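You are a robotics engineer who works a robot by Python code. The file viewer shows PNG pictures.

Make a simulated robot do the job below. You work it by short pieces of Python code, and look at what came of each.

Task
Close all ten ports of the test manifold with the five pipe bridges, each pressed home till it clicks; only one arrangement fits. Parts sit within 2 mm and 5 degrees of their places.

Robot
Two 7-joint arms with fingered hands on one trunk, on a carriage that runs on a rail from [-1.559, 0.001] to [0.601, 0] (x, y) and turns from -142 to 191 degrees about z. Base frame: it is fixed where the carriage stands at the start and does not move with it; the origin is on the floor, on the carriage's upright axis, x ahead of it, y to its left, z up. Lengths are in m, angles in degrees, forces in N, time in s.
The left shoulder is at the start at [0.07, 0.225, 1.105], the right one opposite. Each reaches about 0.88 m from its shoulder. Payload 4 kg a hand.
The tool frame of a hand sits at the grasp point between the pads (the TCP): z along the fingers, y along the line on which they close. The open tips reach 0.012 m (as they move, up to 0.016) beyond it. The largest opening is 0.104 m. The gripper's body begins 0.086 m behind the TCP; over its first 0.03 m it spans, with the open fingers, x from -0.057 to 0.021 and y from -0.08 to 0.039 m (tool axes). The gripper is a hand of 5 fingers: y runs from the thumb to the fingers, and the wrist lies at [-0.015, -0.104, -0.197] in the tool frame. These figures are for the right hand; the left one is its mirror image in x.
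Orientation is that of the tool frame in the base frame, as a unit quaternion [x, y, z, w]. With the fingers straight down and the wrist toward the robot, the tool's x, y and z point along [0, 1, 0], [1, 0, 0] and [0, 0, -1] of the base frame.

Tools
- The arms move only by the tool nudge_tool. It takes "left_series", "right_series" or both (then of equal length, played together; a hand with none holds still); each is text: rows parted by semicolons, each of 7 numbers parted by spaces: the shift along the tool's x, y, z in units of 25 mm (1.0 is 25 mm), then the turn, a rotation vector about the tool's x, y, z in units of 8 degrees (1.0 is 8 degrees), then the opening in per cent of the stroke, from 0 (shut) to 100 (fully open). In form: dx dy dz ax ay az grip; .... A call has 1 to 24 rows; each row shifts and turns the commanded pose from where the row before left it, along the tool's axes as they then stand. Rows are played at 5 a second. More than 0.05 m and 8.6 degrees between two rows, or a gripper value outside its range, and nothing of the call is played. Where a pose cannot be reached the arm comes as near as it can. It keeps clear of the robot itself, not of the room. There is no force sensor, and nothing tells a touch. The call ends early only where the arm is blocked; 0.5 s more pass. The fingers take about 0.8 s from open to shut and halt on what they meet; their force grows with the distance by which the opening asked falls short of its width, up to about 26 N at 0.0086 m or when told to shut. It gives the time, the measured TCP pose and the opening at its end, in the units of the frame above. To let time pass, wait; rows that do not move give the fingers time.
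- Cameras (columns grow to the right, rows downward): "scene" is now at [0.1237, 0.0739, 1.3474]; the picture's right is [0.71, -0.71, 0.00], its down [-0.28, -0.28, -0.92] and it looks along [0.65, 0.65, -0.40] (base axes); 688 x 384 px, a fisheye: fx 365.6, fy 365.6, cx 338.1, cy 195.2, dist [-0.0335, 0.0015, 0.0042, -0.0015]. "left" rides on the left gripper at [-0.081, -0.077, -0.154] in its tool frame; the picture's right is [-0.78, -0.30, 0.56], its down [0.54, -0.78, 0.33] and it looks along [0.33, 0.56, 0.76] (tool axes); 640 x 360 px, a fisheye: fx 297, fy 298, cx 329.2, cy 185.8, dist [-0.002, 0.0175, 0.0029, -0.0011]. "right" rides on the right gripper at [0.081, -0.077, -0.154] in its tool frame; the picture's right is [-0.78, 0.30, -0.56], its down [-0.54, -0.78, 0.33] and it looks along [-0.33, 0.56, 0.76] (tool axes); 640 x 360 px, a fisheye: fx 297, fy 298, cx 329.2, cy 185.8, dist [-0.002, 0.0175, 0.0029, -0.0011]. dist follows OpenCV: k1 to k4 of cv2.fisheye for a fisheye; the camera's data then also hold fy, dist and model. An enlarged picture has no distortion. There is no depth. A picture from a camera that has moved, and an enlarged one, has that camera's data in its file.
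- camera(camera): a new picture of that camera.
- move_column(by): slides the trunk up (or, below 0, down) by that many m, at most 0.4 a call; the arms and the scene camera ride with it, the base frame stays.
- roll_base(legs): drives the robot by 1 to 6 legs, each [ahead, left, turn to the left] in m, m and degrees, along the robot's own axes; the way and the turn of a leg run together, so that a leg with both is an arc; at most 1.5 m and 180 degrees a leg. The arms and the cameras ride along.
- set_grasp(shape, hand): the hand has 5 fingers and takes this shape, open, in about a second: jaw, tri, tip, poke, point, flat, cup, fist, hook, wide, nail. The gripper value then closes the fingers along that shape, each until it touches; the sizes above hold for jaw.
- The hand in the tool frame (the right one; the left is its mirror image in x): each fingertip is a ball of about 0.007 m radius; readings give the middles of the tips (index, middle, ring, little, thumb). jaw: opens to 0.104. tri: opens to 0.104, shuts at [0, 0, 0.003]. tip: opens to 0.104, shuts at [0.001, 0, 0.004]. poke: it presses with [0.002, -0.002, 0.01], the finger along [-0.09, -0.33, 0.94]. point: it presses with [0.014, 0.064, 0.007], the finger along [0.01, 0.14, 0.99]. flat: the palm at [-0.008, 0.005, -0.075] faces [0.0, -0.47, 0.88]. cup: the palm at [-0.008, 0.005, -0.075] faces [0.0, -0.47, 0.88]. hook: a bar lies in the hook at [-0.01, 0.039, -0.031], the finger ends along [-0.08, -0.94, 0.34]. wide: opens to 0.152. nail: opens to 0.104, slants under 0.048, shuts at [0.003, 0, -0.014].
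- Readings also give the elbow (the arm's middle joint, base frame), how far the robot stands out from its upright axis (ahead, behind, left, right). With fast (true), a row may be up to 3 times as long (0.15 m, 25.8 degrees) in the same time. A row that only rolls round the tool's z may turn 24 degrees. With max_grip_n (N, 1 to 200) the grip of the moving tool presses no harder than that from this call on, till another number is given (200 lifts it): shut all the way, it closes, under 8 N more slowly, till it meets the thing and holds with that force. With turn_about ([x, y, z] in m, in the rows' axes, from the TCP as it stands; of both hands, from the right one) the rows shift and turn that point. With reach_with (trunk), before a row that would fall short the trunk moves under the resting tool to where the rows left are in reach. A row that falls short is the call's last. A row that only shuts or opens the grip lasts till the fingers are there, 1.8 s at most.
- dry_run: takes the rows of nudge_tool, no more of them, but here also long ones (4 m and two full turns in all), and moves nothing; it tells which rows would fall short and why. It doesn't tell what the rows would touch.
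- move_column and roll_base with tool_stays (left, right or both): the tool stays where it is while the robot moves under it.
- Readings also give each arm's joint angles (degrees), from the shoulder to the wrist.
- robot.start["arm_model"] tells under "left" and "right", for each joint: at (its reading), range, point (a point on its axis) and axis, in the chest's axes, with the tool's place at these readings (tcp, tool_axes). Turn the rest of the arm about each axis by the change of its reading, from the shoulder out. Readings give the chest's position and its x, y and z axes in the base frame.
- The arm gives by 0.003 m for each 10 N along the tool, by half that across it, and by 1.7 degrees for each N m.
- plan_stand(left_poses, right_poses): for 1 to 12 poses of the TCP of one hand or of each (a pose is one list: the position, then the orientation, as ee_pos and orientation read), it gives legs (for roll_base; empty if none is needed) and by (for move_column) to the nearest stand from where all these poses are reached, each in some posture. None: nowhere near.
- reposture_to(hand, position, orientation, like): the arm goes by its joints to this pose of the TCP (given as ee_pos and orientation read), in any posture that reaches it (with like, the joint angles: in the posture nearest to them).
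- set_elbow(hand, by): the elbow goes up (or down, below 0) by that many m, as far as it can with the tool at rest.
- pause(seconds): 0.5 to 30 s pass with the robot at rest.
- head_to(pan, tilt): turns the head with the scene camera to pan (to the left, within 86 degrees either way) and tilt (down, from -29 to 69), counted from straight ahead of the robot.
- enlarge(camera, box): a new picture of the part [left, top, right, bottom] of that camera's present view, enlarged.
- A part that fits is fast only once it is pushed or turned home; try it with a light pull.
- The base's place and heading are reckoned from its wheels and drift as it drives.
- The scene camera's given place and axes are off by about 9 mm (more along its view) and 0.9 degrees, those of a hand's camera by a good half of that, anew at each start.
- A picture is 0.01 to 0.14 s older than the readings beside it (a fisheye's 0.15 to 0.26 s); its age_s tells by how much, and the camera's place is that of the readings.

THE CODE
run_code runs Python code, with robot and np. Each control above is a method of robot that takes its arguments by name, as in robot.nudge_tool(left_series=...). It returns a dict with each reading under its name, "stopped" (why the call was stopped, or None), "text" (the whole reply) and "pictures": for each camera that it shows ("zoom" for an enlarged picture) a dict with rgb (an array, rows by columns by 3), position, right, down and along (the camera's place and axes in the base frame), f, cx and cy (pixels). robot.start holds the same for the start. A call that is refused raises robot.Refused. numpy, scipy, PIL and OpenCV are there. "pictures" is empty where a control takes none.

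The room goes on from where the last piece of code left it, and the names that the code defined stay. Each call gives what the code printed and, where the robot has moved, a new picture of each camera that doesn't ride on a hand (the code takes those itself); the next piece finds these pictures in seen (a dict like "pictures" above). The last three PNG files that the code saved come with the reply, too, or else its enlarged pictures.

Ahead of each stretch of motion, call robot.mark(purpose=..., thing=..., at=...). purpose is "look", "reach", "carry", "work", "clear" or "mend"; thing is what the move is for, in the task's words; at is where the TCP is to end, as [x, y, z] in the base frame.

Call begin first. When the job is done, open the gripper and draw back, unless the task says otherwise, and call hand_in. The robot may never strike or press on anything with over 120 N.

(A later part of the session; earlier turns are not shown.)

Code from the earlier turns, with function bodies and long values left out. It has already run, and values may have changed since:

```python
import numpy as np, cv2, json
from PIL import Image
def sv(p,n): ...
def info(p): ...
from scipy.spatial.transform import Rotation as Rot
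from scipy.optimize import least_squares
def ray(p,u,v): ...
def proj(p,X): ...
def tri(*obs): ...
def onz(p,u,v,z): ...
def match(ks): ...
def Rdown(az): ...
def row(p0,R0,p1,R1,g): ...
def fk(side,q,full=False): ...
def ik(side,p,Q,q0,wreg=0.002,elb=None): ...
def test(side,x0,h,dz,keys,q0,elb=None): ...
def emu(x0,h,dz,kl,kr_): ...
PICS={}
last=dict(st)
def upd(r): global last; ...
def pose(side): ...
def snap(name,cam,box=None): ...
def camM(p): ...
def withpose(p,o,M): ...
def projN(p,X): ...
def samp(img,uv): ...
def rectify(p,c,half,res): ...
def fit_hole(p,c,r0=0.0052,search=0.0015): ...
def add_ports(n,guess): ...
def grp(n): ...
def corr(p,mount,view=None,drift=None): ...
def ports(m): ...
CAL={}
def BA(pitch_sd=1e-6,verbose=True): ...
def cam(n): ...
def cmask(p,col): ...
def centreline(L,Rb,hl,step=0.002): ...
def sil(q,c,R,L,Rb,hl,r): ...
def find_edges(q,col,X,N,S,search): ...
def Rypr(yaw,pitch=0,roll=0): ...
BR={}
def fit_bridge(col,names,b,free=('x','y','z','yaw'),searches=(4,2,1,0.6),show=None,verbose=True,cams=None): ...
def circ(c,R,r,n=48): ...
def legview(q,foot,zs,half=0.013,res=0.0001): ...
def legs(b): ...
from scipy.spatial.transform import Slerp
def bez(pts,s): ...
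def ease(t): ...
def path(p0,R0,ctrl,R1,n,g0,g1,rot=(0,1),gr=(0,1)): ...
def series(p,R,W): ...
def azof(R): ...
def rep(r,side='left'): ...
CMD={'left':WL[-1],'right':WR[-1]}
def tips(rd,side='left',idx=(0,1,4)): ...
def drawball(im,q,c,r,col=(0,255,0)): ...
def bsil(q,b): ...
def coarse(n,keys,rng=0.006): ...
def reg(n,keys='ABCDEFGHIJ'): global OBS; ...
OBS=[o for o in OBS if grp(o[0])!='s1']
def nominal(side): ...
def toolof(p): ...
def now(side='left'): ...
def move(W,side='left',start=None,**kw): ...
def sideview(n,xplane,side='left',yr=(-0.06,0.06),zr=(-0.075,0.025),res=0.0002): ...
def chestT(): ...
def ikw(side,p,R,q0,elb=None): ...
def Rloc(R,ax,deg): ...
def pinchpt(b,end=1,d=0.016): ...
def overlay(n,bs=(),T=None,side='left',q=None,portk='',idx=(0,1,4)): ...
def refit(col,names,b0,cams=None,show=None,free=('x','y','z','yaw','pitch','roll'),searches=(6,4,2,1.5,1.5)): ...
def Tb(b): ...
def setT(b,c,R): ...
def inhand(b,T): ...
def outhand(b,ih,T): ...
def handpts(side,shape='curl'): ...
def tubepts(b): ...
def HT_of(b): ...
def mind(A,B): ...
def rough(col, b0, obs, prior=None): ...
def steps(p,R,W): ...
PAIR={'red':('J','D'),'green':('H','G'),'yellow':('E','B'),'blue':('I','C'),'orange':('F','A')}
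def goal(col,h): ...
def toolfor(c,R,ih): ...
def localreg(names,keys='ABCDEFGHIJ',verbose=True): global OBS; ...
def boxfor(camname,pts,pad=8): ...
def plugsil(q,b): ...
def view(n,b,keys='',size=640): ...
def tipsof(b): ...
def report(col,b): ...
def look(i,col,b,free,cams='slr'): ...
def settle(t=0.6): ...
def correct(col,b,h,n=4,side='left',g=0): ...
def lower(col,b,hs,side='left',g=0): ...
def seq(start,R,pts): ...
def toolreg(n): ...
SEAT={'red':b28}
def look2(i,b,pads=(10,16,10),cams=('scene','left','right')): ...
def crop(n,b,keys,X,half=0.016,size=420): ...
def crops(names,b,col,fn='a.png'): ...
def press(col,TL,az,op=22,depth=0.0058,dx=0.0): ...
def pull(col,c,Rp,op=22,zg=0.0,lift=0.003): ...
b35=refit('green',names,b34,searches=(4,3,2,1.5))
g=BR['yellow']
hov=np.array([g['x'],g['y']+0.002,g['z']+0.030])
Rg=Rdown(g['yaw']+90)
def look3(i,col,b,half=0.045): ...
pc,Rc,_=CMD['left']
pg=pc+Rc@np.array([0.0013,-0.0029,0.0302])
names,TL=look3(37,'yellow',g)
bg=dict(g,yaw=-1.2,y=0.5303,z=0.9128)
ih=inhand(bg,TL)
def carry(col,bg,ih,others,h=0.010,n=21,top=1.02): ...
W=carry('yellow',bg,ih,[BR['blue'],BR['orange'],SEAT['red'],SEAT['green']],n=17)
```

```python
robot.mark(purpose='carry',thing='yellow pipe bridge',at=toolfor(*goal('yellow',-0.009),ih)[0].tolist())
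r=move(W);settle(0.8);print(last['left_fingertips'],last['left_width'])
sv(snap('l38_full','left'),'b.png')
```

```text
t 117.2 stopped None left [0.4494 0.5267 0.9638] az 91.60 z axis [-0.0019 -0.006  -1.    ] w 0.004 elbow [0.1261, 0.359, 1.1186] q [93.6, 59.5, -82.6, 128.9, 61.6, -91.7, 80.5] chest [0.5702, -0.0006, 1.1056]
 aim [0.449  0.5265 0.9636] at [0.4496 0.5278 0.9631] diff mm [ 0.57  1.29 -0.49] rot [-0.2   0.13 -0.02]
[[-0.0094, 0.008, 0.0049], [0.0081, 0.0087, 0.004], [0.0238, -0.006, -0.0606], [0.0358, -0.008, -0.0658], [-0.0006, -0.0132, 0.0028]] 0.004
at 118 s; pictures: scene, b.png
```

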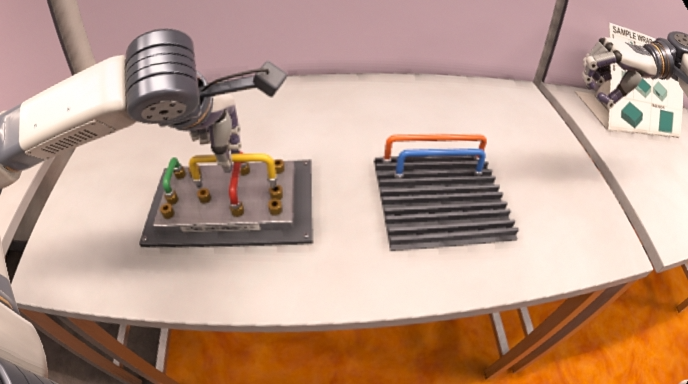

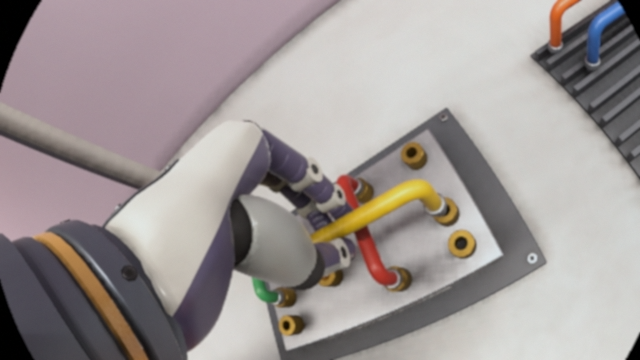

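```python
import io,contextlib
def seated(col): return setT(BR[col],*goal(col,-0.01375))
def localreg2(names,keys,statics):
    g=grp(names[0]);cn=PICS[names[0]]['cam'];CAL['view'].pop(g,None);global OBS
    v0={'scene':np.array([-.0003,-.00025,.0002,*np.radians([.01,-.015,-.03])]),'left':np.array([-.0005,-.001,0,*np.radians([-.06,.02,.02])]),'right':np.array([-.001,.0027,-.0005,*np.radians([-.18,0,.05])])}[cn]
    sig={'scene':np.array([.0003]*3+[.0005]*3),'left':np.array([.0015]*3+[.002]*3),'right':np.array([.0008]*3+[.0015]*3)}[cn]
    CAL['view'][g]=v0;saved=OBS;OBS=[]
    with contextlib.redirect_stdout(io.StringIO()):
        for n in names:
            if keys: add_ports(n,coarse(n,keys,rng=0.004 if cn=='left' else 0.002))
    ob=OBS;OBS=saved;v=v0.copy();cnt=0
    for se in ((4,2,1.2) if cn=='left' else (2,1.2)):
        E=[]
        for n in names:
            q=corr(PICS[n],CAL['mount'][cn],v)
            for col in statics:
                X,N,S_=bsil(q,seated(col));e=find_edges(q,col,X,N,S_,se)
                if len(e): E.append((n,X[e[:,0].astype(int)],e))
        def f(x,rep=False):
            qs={n:corr(PICS[n],CAL['mount'][cn],x) for n in names};r=[np.zeros(0)];r2=[np.zeros(0)]
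            for n,k,u,w in ob:
                q=qs[n];X=CAL['P'][k];d=(X-q['position'])@q['along'];r.append((projN(q,X)[0]-[u,w])*d/q['f']*1000)
            for n,X,e in E: r2.append(((projN(qs[n],X)-e[:,1:3])*e[:,3:5]).sum(1)/e[:,5])
            r,r2=np.concatenate(r),np.concatenate(r2)
            if rep: return r,r2
            return np.concatenate([r/0.06,np.tanh(r2/0.4/max(1,se/2))*max(1,se/2)*0.8,(x-v0)/sig])
        s=least_squares(f,v,x_scale=0.001,loss='soft_l1',f_scale=2.5);v=s.x
    CAL['view'][g]=v;r,r2=f(v,True)
    print(g,''.join(o[1] for o in ob),'ports max %.2f'%(np.abs(r).max() if len(r) else 0),'edges %d/%.2f'%(len(r2),np.median(np.abs(r2)) if len(r2) else 0),np.round(v[:3]*1000,1),np.round(np.degrees(v[3:]),2))
def look(i,col,b,free,statics):
    P=CAL['P'];bp=list(tubepts(b))+[P[k] for k in PAIR[col]];hi=[0,0,0.035]
    snap('s%d_L'%i,'scene',boxfor('scene',[P[k]+d for k in 'EFGHI' for d in (0,np.array(hi))],10));snap('s%d_R'%i,'scene',boxfor('scene',[P[k]+d for k in 'ABCDJ' for d in (0,np.array(hi))],10));snap('s%d_b'%i,'scene',boxfor('scene',bp,9))
    localreg2(['s%d_L'%i,'s%d_R'%i],free.get('s',free['all']),statics)
    snap('l%d_P'%i,'left',boxfor('left',list(P.values())+list(tubepts(seated('red'))),18));snap('l%d_b'%i,'left',boxfor('left',bp,14))
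    localreg2(['l%d_P'%i],free.get('l',free['all']),statics)
    snap('r%d_b'%i,'right',boxfor('right',bp+list(P.values()),6));localreg2(['r%d_b'%i],free.get('r',free['all']),statics)
    return ['s%d_b'%i,'l%d_b'%i,'r%d_b'%i]
FY={'all':'ACF','s':'ABEF','l':'ACF','r':'ABCF'};ST=['red','green']
b=outhand(bg,ih,now());names=look(39,'yellow',b,FY,ST)
b39=refit('yellow',names,b,searches=(6,4,3,2,1.5));report('yellow',b39)
TL=toolreg('l39_b');print(TL[0],inhand(b39,TL))
Image.fromarray(np.hstack([view(n,b39,'EB') for n in names])).save('a.png');crops(names,b39,'yellow','b.png')
```

```text
s39 EFAB ports max 0.04 edges 221/0.08 [-0.3 -0.3  0.2] [ 0.01 -0.02 -0.02]
l39 ACF ports max 0.02 edges 124/0.11 [-0.8 -0.5  0.6] [-0.08  0.03  0.08]
r39 ABCF ports max 0.05 edges 203/0.10 [-0.6  3.2 -0.6] [-0.2   0.02  0.15]
yellow x=449.02(0.07) y=524.32(0.07) z=965.44(0.07) yaw=-1.39(0.07) pitch=1.34(0.08) roll=-1.06(0.19) | s39_b:132/0.07 l39_b:64/0.06 r39_b:37/0.04
  plug E off mm [-1.87  0.05 12.86]
  plug B off mm [-1.94 -3.04 10.04]
  yaw -1.47 pitch 1.34 roll -1.06
[0.4487 0.5269 0.9639] (array([-0.0002, -0.0026, -0.0015]), array([[-0.9984, -0.052 , -0.0242],
       [-0.0522,  0.9986,  0.0086],
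       [ 0.0237,  0.0099, -0.9997]]))
at 118 s; pictures: a.png, b.png
```

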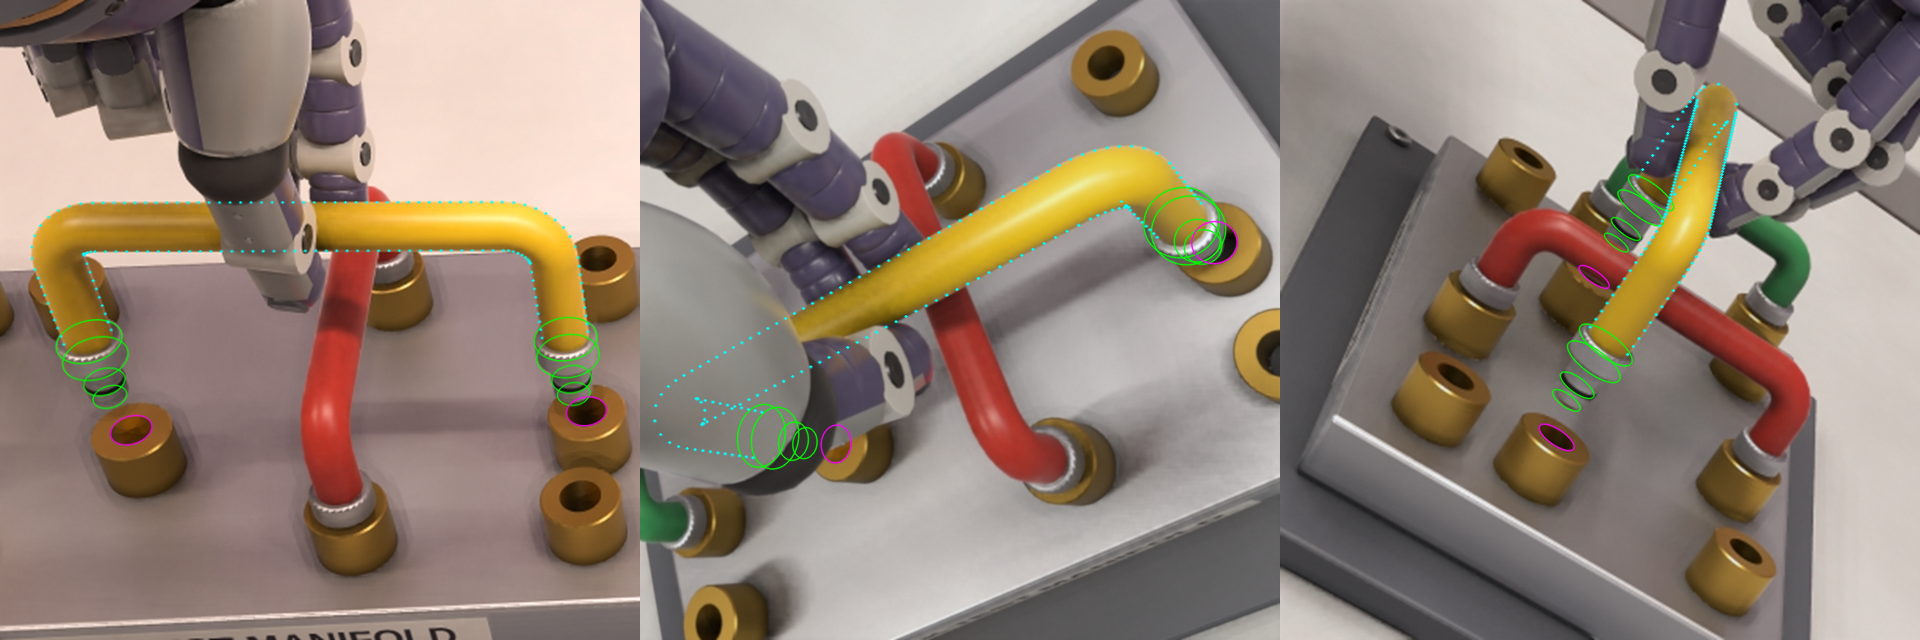

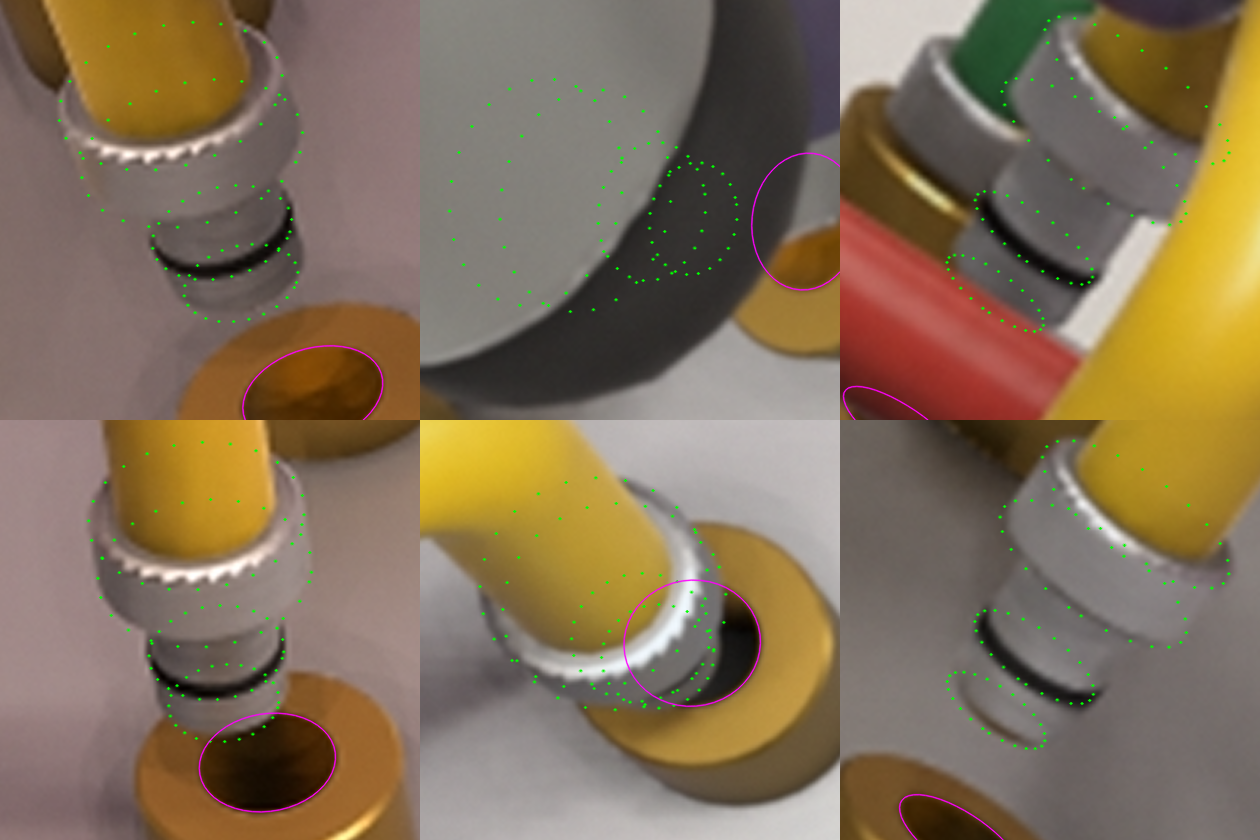

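```python
b39['roll']=-0.6
W,ih=lower('yellow',b39,[0.009,0.006,0.0035,0.002,0.0005,-0.0015,-0.0045,-0.008])
robot.mark(purpose='carry',thing='yellow pipe bridge',at=W[-1][0].tolist())
r=move(W);settle()
FY={'all':'ACF','s':'AF','l':'ACF','r':'ACF'}
b=outhand(b39,ih,now());names=look(40,'yellow',b,FY,ST)
b40=refit('yellow',names,b,searches=(6,4,3,2,1.5));report('yellow',b40)
TL=toolreg('l40_b');print(TL[0],inhand(b40,TL),last['left_fingertips'])
Image.fromarray(np.hstack([view(n,b40,'EB') for n in names])).save('a.png')
```

```text
t 120.1 stopped None left [0.4505 0.5261 0.9446] az 93.10 z axis [ 0.0277  0.0107 -0.9996] w 0.0019 elbow [0.1229, 0.3559, 1.1138] q [92.2, 60.3, -85.2, 130.0, 58.0, -89.2, 84.2] chest [0.5703, -0.0008, 1.1053]
 aim [0.4502 0.5283 0.944 ] at [0.4513 0.5278 0.9445] diff mm [ 1.09 -0.48  0.43] rot [ 0.33 -0.2   0.04]
s40 FA ports max 0.01 edges 196/0.06 [-0.3 -0.3  0.3] [ 0.01 -0.01 -0.03]
l40 ACF ports max 0.03 edges 121/0.11 [-1.6 -0.   0.6] [-0.06  0.01  0.01]
r40 ACF ports max 0.02 edges 178/0.10 [-0.6  3.  -0.6] [-0.19  0.03  0.14]
yellow x=449.74(0.06) y=526.67(0.07) z=954.11(0.07) yaw=-3.92(0.06) pitch=0.32(0.08) roll=0.60(0.18) | s40_b:122/0.05 l40_b:65/0.06 r40_b:40/0.15
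  plug E off mm [0.06 6.72 0.43]
  plug B off mm [-0.23 -1.68 -0.23]
  yaw -4.01 pitch 0.32 roll 0.60
[0.4496 0.5277 0.9449] (array([-0.0003, -0.001 , -0.0092]), array([[-0.992 , -0.122 , -0.0321],
       [-0.1219,  0.9925, -0.005 ],
       [ 0.0324, -0.0011, -0.9995]])) [[-0.0073, 0.0062, 0.004], [0.0092, 0.0059, 0.0035], [0.0238, -0.006, -0.0606], [0.0358, -0.008, -0.0658], [0.0002, -0.0075, 0.0024]]
at 121 s; pictures: scene, a.png
```

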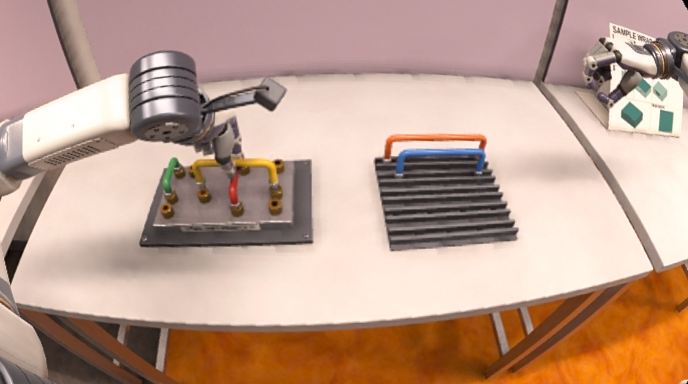

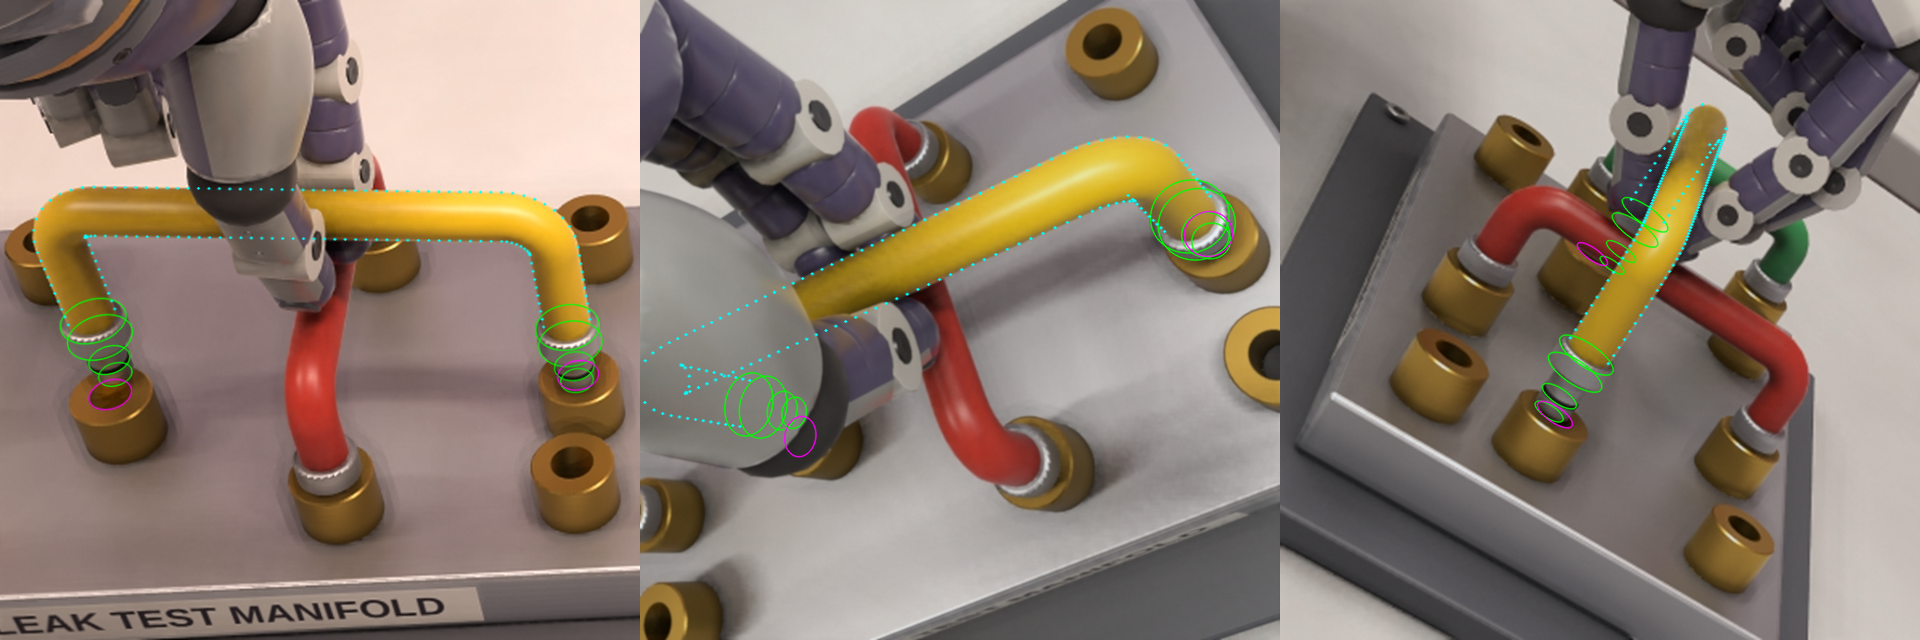

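```python
T=now();ih=inhand(b40,T)
W=[(T[0]+[0,0,0.003],T[1],0)];c,R=Tb(b40);c1,R1=goal('yellow',0.003)
W+=[(*toolfor(cc,RR,ih),0) for cc,RR,_ in path(c+[0,0,0.003],R,[c1],R1,3,0,0)]
robot.mark(purpose='mend',thing='yellow pipe bridge',at=W[-1][0].tolist())
r=move(W);settle()
b=outhand(b40,ih,now());names=look(41,'yellow',b,FY,ST)
b41=refit('yellow',names,b,searches=(6,4,3,2,1.5));report('yellow',b41)
TL=toolreg('l41_b');print(TL[0],inhand(b41,TL),last['left_fingertips'])
Image.fromarray(np.hstack([view(n,b41,'EB') for n in names])).save('a.png');crops(names,b41,'yellow','b.png')
```

```text
t 122.0 stopped None left [0.4497 0.5256 0.9478] az 96.99 z axis [ 0.0282 -0.0023 -0.9996] w 0.002 elbow [0.1295, 0.3577, 1.1137] q [92.5, 58.9, -84.8, 129.7, 58.8, -92.6, 87.9] chest [0.5701, -0.0007, 1.1053]
 aim [0.451  0.526  0.9472] at [0.4497 0.5261 0.9459] diff mm [-1.33  0.15 -1.34] rot [ 0.    0.23 -0.08]
s41 FA ports max 0.01 edges 198/0.07 [-0.3 -0.3  0.3] [ 0.01 -0.02 -0.03]
l41 ACF ports max 0.02 edges 106/0.11 [-0.4  0.1  1.8] [-0.06  0.02  0.03]
r41 ACF ports max 0.03 edges 186/0.10 [-0.7  3.2 -0.7] [-0.19  0.03  0.15]
yellow x=449.40(0.06) y=525.64(0.06) z=957.25(0.07) yaw=-2.76(0.06) pitch=2.86(0.08) roll=0.10(0.17) | s41_b:128/0.06 l41_b:67/0.07 r41_b:39/0.10
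  plug E off mm [-2.89  4.07  6.3 ]
  plug B off mm [-3.17 -1.88  0.32]
  yaw -2.84 pitch 2.86 roll 0.10
[0.4492 0.5263 0.9477] (array([-0.0004, -0.0007, -0.0095]), array([[-0.9823, -0.1711, -0.0764],
       [-0.1704,  0.9853, -0.0149],
       [ 0.0779, -0.0016, -0.997 ]])) [[-0.0073, 0.0062, 0.004], [0.0091, 0.0052, 0.0027], [0.0238, -0.006, -0.0606], [0.0358, -0.008, -0.0658], [0.0002, -0.0075, 0.0024]]
at 123 s; pictures: scene, a.png, b.png
```

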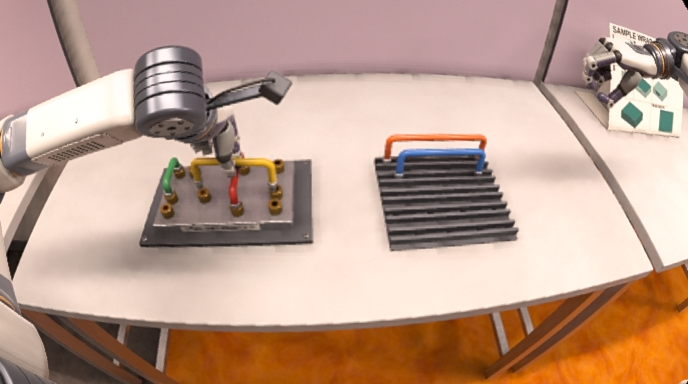

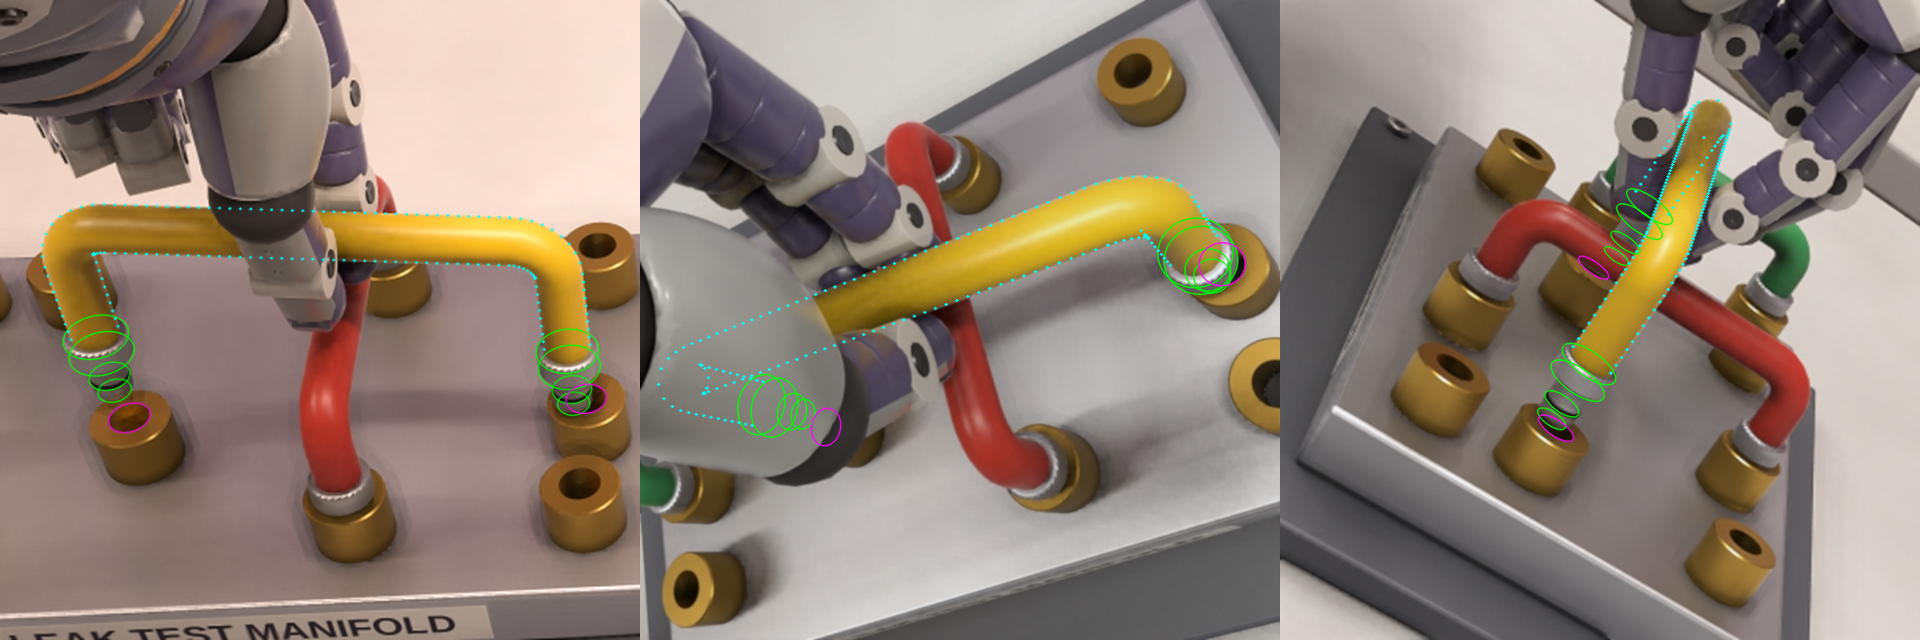

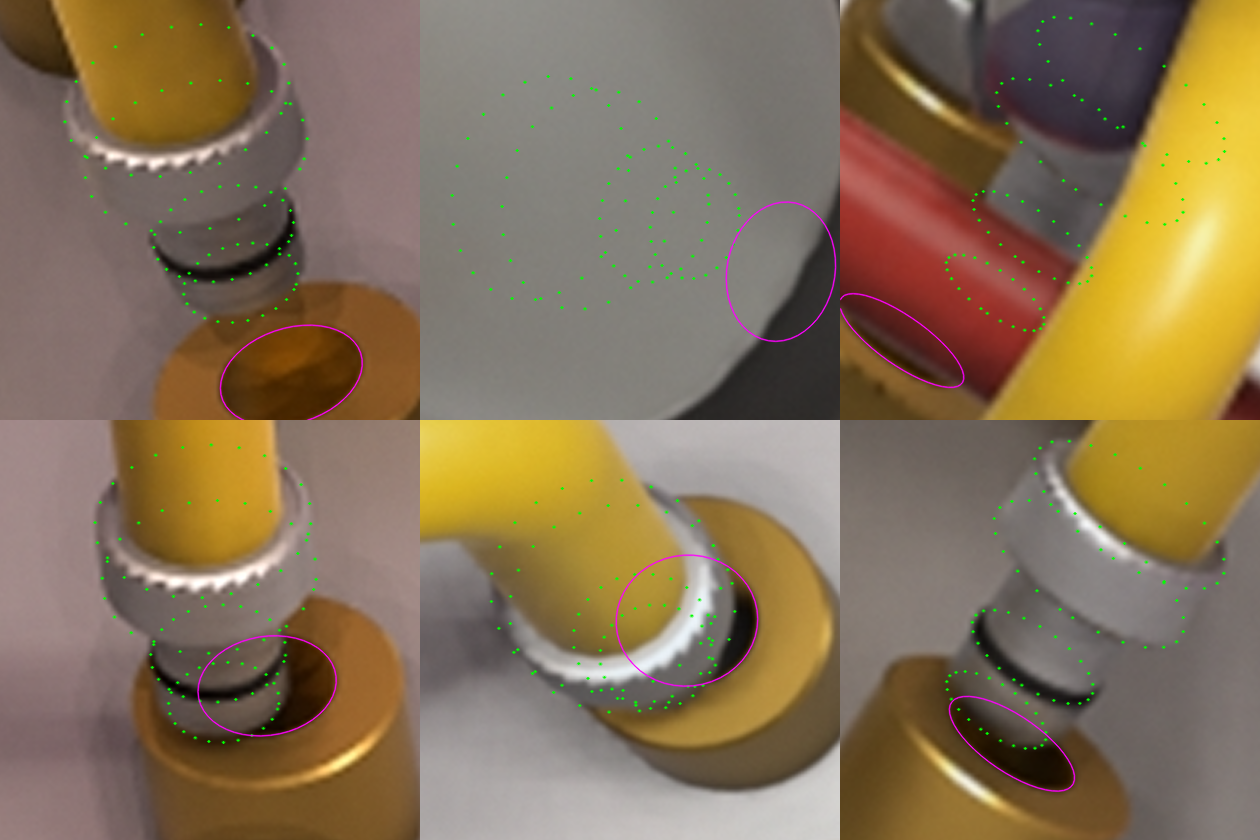

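```python
TL=toolreg('l41_b');p0,R0_=TL;R1=Rdown(90.2);p1=np.array([0.4470,0.5280,0.9555]);sl=Slerp([0,1],Rot.from_matrix([R0_,R1]))
W=[(p0+(p1-p0)*s,sl(t).as_matrix(),g_) for s,t,g_ in ((0,0,6),(0.3,0.3,10),(0.65,0.7,14),(1,1,14),(1,1,14),(1,1,0))]
robot.mark(purpose='mend',thing='yellow pipe bridge',at=p1.tolist())
r=move(W,start=TL,max_grip_n=3);settle();print(last['left_fingertips'],last['left_width'])
b=dict(b41,x=0.4465,z=0.954,pitch=0);names=look(42,'yellow',b,FY,ST)
b42=refit('yellow',names,b,searches=(6,4,3,2,1.5));report('yellow',b42)
TL=toolreg('l42_b');print(TL[0],inhand(b42,TL))
Image.fromarray(np.hstack([view(n,b42,'EB') for n in names])).save('a.png')
```

```text
t 125.2 stopped None left [0.448  0.5262 0.9553] az 89.89 z axis [-0.    -0.002 -1.   ] w 0.0049 elbow [0.1214, 0.353, 1.12] q [93.2, 60.7, -83.8, 129.3, 60.6, -89.2, 79.2] chest [0.5702, -0.0008, 1.1054]
 aim [0.447  0.528  0.9555] at [0.4477 0.5269 0.9558] diff mm [ 0.75 -1.1   0.26] rot [-0.06 -0.18 -0.32]
[[-0.0093, 0.011, 0.0028], [0.0089, 0.01, 0.0047], [0.024, -0.0073, -0.0598], [0.0366, -0.0078, -0.0674], [0.0001, -0.0132, 0.0026]] 0.0057
s42 FA ports max 0.02 edges 217/0.07 [-0.3 -0.3  0.2] [ 0.01 -0.02 -0.03]
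l42 ACF ports max 0.03 edges 140/0.12 [-0.4  0.9  0.6] [-0.09  0.01  0.02]
r42 ACF ports max 0.03 edges 187/0.09 [-0.8  3.1 -0.7] [-0.2   0.03  0.13]
yellow x=447.69(0.06) y=525.20(0.06) z=954.20(0.07) yaw=-1.89(0.05) pitch=0.00(0.08) roll=7.45(0.15) | s42_b:119/0.07 l42_b:62/0.03 r42_b:47/0.10
  plug E off mm [-1.57 10.01  0.68]
  plug B off mm [-1.64  5.87  0.68]
  yaw -1.98 pitch 0.00 roll 7.45
[0.4472 0.5276 0.9562] (array([-0.0005, -0.0024,  0.002 ]), array([[-0.9995, -0.0315,  0.0013],
       [-0.0314,  0.9908, -0.1319],
       [ 0.0029, -0.1319, -0.9913]]))
at 126 s; pictures: scene, a.png
```

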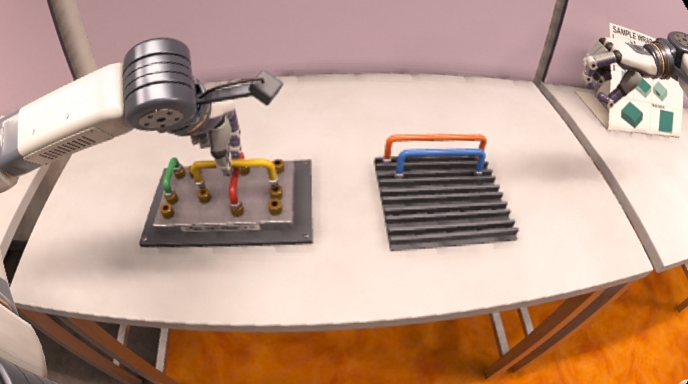

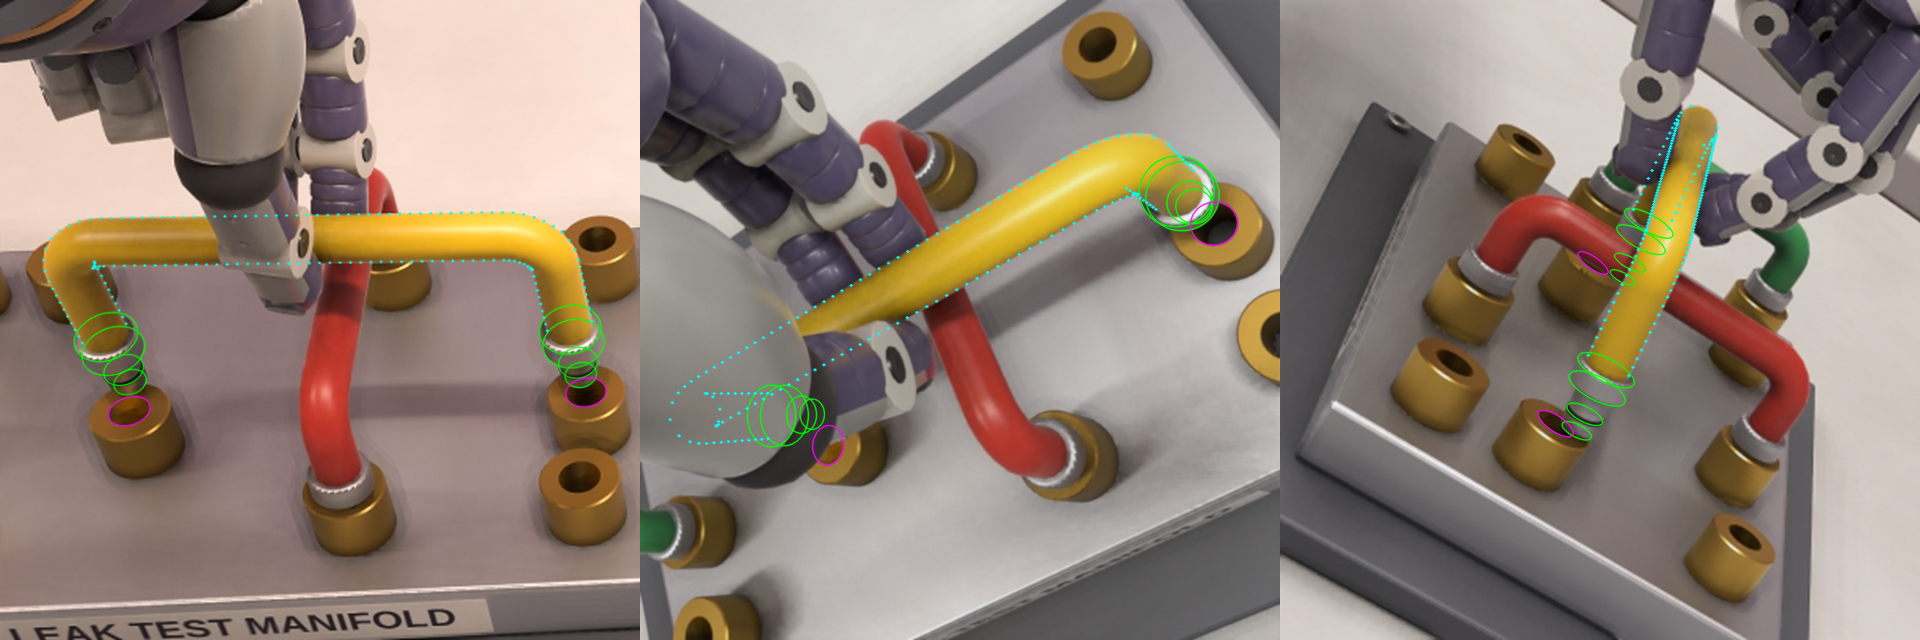

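```python
T=now();ih=inhand(b42,T)
W=[(T[0]+[0,0,0.003],T[1],0)];c,R=Tb(b42);c1,R1=goal('yellow',0.0025)
W+=[(*toolfor(cc,RR,ih),0) for cc,RR,_ in path(c+[0,0,0.003],R,[c1],R1,4,0,0)]
robot.mark(purpose='mend',thing='yellow pipe bridge',at=W[-1][0].tolist())
r=move(W);settle()
b=outhand(b42,ih,now());names=look(43,'yellow',b,FY,ST)
b43=refit('yellow',names,b,searches=(6,4,3,2,1.5));report('yellow',b43)
TL=toolreg('l43_b');print(TL[0],inhand(b43,TL),last['left_fingertips'])
crops(names,b43,'yellow','b.png')
```

```text
t 127.2 stopped None left [0.4495 0.5262 0.9567] az 92.18 z axis [ 0.0064 -0.1256 -0.9921] w 0.0038 elbow [0.1344, 0.3624, 1.1193] q [93.7, 58.3, -82.6, 123.8, 68.3, -91.8, 77.7] chest [0.5701, -0.0008, 1.1053]
 aim [0.4495 0.5268 0.9578] at [0.4488 0.5273 0.9569] diff mm [-0.67  0.5  -0.86] rot [ 0.13 -0.03  0.3 ]
s43 FA ports max 0.02 edges 216/0.08 [-0.3 -0.3  0.3] [ 0.01 -0.02 -0.02]
l43 ACF ports max 0.03 edges 124/0.11 [-0.4  0.6  0.2] [ 0.   -0.12  0.01]
r43 ACF ports max 0.03 edges 174/0.10 [-0.7  3.1 -0.7] [-0.19  0.03  0.13]
yellow x=449.07(0.06) y=524.54(0.05) z=954.86(0.06) yaw=-1.34(0.05) pitch=-0.53(0.07) roll=1.25(0.15) | s43_b:134/0.07 l43_b:62/0.05 r43_b:40/0.07
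  plug E off mm [0.11 2.5  0.31]
  plug B off mm [ 0.07 -0.48  1.43]
  yaw -1.42 pitch -0.53 roll 1.25
[0.4489 0.5278 0.9569] (array([-0.0001, -0.003 ,  0.0024]), array([[-0.9981, -0.0609,  0.009 ],
       [-0.0615,  0.9869, -0.1489],
       [ 0.0002, -0.1492, -0.9888]])) [[-0.0088, 0.0093, 0.004], [0.0096, 0.0104, 0.0047], [0.0247, -0.0072, -0.0609], [0.0366, -0.0078, -0.0674], [0.0014, -0.0128, 0.0039]]
at 128 s; pictures: scene, b.png
```

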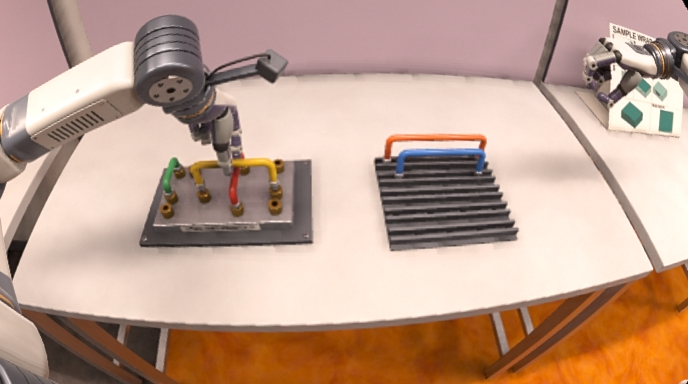

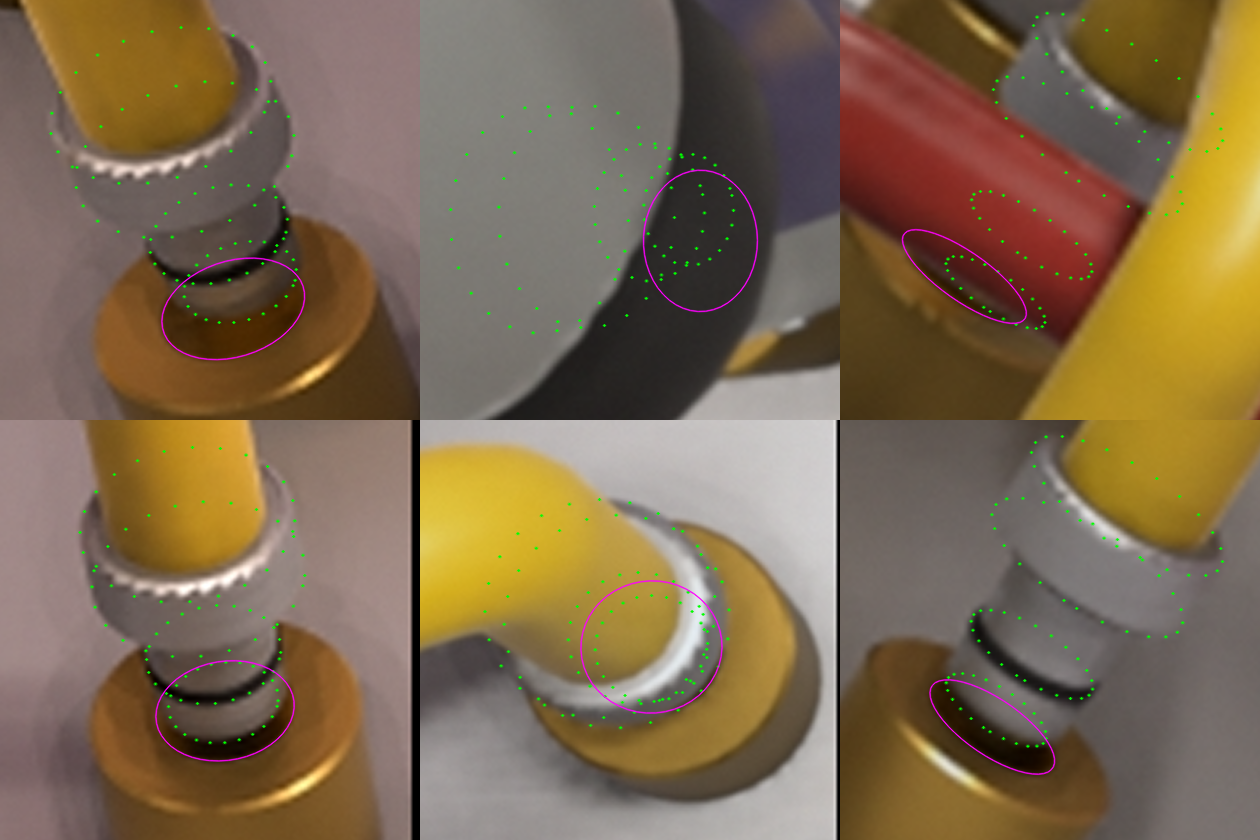

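```python
T=now();ih=inhand(b43,T)
W=[(T[0]+[0,0,0.0015],T[1],0)]+[(*toolfor(*goal('yellow',h),ih),0) for h in (0.0025,0.002,0.001,-0.0005,-0.0025)]
robot.mark(purpose='carry',thing='yellow pipe bridge',at=W[-1][0].tolist())
r=move(W);settle()
b=outhand(b43,ih,now());names=look(44,'yellow',b,FY,ST)
b44=refit('yellow',names,b,searches=(6,4,3,2,1.5));report('yellow',b44)
TL=toolreg('l44_b');print(TL[0],inhand(b44,TL),last['left_fingertips'])
crops(names,b44,'yellow','b.png')
```

```text
t 129.4 stopped None left [0.4499 0.5268 0.9537] az 93.37 z axis [ 0.0004 -0.1496 -0.9887] w 0.0045 elbow [0.1361, 0.3687, 1.117] q [93.4, 57.2, -82.7, 122.7, 68.9, -92.9, 78.5] chest [0.5701, -0.0008, 1.1053]
 aim [0.4494 0.5275 0.9534] at [0.4504 0.5275 0.9521] diff mm [ 0.98  0.   -1.31] rot [-0.09 -0.03 -0.17]
s44 FA ports max 0.02 edges 209/0.07 [-0.3 -0.3  0.3] [ 0.01 -0.02 -0.02]
l44 ACF ports max 0.03 edges 102/0.12 [-1.1  0.5  1.3] [ 0.01 -0.1  -0.01]
r44 ACF ports max 0.02 edges 176/0.09 [-0.8  3.1 -0.6] [-0.19  0.04  0.15]
yellow x=450.21(0.06) y=524.53(0.05) z=951.72(0.06) yaw=0.27(0.05) pitch=0.21(0.07) roll=0.10(0.13) | s44_b:129/0.06 l44_b:62/0.06 r44_b:44/0.07
  plug E off mm [ 0.46 -0.33 -2.08]
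  plug B off mm [ 0.46  0.04 -2.51]
  yaw 0.18 pitch 0.21 roll 0.10
[0.4498 0.5278 0.9536] (array([-0.0003, -0.003 ,  0.0024]), array([[-0.9985, -0.054 ,  0.0056],
       [-0.0542,  0.9868, -0.1523],
       [ 0.0027, -0.1524, -0.9883]])) [[-0.0088, 0.0093, 0.004], [0.0096, 0.0104, 0.0047], [0.0247, -0.0072, -0.0609], [0.0366, -0.0078, -0.0674], [0.0014, -0.0128, 0.0039]]
at 130 s; pictures: scene, b.png
```

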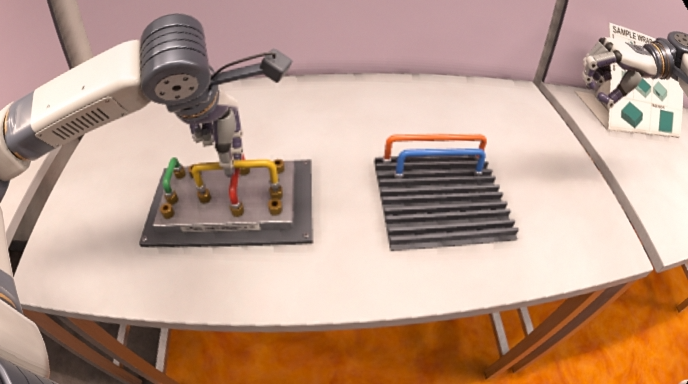

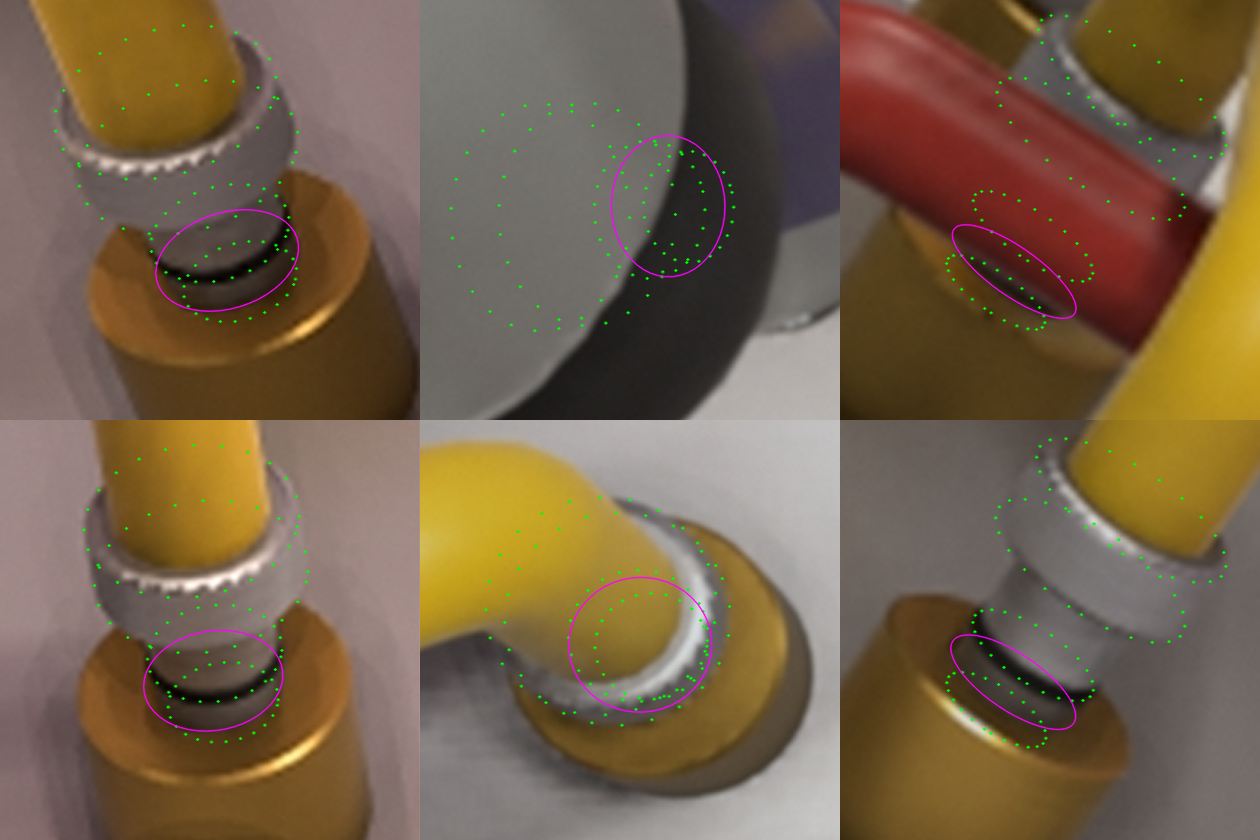

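```python
p0,R0_=TL
W=[(p0+[-0.0003,0,-z],R0_,0) for z in (0.0025,0.0055,0.008)]
robot.mark(purpose='carry',thing='yellow pipe bridge',at=W[-1][0].tolist())
r=move(W,start=TL);settle(0.5)
b=dict(b44,z=b44['z']-0.008);names=look(45,'yellow',b,FY,ST)
b45=refit('yellow',names,b,searches=(6,4,3,2,1.5));report('yellow',b45)
TL=toolreg('l45_b');print(TL[0],inhand(b45,TL)[0])
if max(t[2] for t in tipsof(b45))<CAL['P']['E'][2]-0.007:
    cy_,Rp=press('yellow',TL,90,op=20)
    b=seated('yellow');names=look(46,'yellow',b,FY,ST)
    b46=refit('yellow',names,b,searches=(3,2,1.5));report('yellow',b46)
    TL=toolreg('l46_b');print(TL[0],'deflection mm',(TL[0]-CMD['left'][0])*1000,inhand(b46,TL)[0])
Image.fromarray(np.hstack([overlay(n,[],TL) for n in names])).save('a.png')
```

```text
t 131.1 stopped None left [0.4503 0.5263 0.9446] az 93.38 z axis [-0.0016 -0.1497 -0.9887] w 0.0045 elbow [0.1346, 0.3645, 1.1136] q [92.5, 57.5, -83.2, 123.0, 67.9, -92.2, 78.7] chest [0.5702, -0.0007, 1.1053]
 aim [0.4495 0.5278 0.9456] at [0.4482 0.5276 0.9453] diff mm [-1.29 -0.25 -0.28] rot [0.03 0.16 0.  ]
s45 FA ports max 0.01 edges 198/0.07 [-0.3 -0.3  0.3] [ 0.01 -0.01 -0.03]
l45 ACF ports max 0.03 edges 99/0.11 [0.1 0.5 0.2] [-0.01 -0.14 -0.01]
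r45 ACF ports max 0.02 edges 185/0.09 [-0.6  2.8 -0.6] [-0.19  0.03  0.12]
yellow x=449.25(0.07) y=524.76(0.05) z=943.55(0.07) yaw=0.54(0.06) pitch=-0.25(0.08) roll=-0.21(0.15) | s45_b:133/0.08 l45_b:62/0.07 r45_b:39/0.06
  plug E off mm [ -0.04  -0.69 -10.72]
  plug B off mm [ -0.05   0.25 -10.2 ]
  yaw 0.45 pitch -0.25 roll -0.21
[0.4487 0.5281 0.9453] [-0.0004 -0.0031  0.0022]
t 135.9 stopped None left [0.4514 0.5248 0.9562] az 90.23 z axis [-0.     0.006 -1.   ] w 0.0 elbow [0.1226, 0.3523, 1.1167] q [93.9, 60.1, -84.7, 129.7, 60.1, -89.5, 80.2] chest [0.5716, -0.0006, 1.1042]
 aim [0.4495 0.5258 0.9502] at [0.4499 0.5243 0.9552] diff mm [ 0.31 -1.46  4.94] rot [0.35 0.12 0.16]
[[-0.0079, 0.0032, 0.0046], [0.0092, 0.0015, 0.0025], [0.0251, -0.0042, -0.066], [0.0369, -0.0056, -0.0707], [0.0, -0.0025, 0.0021]]
s46 FA ports max 0.02 edges 202/0.07 [-0.3 -0.3  0.2] [ 0.01 -0.01 -0.03]
l46 ACF ports max 0.03 edges 141/0.09 [0.1 2.  0.1] [-0.03 -0.07 -0.07]
r46 ACF ports max 0.03 edges 198/0.10 [-0.8  3.  -0.9] [-0.26 -0.05  0.12]
yellow x=449.49(0.05) y=524.55(0.05) z=940.50(0.07) yaw=0.11(0.03) pitch=-0.12(0.06) roll=0.35(0.15) | s46_b:141/0.08 l46_b:65/0.03 r46_b:41/0.06
  plug E off mm [  0.06   0.1  -13.64]
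  plug B off mm [  0.06   0.15 -13.39]
  yaw 0.02 pitch -0.12 roll 0.35
[0.4502 0.5263 0.9551] deflection mm [0.6866 0.4845 4.88  ] [ 0.0007 -0.0018  0.0146]
at 136 s; pictures: scene, a.png
```

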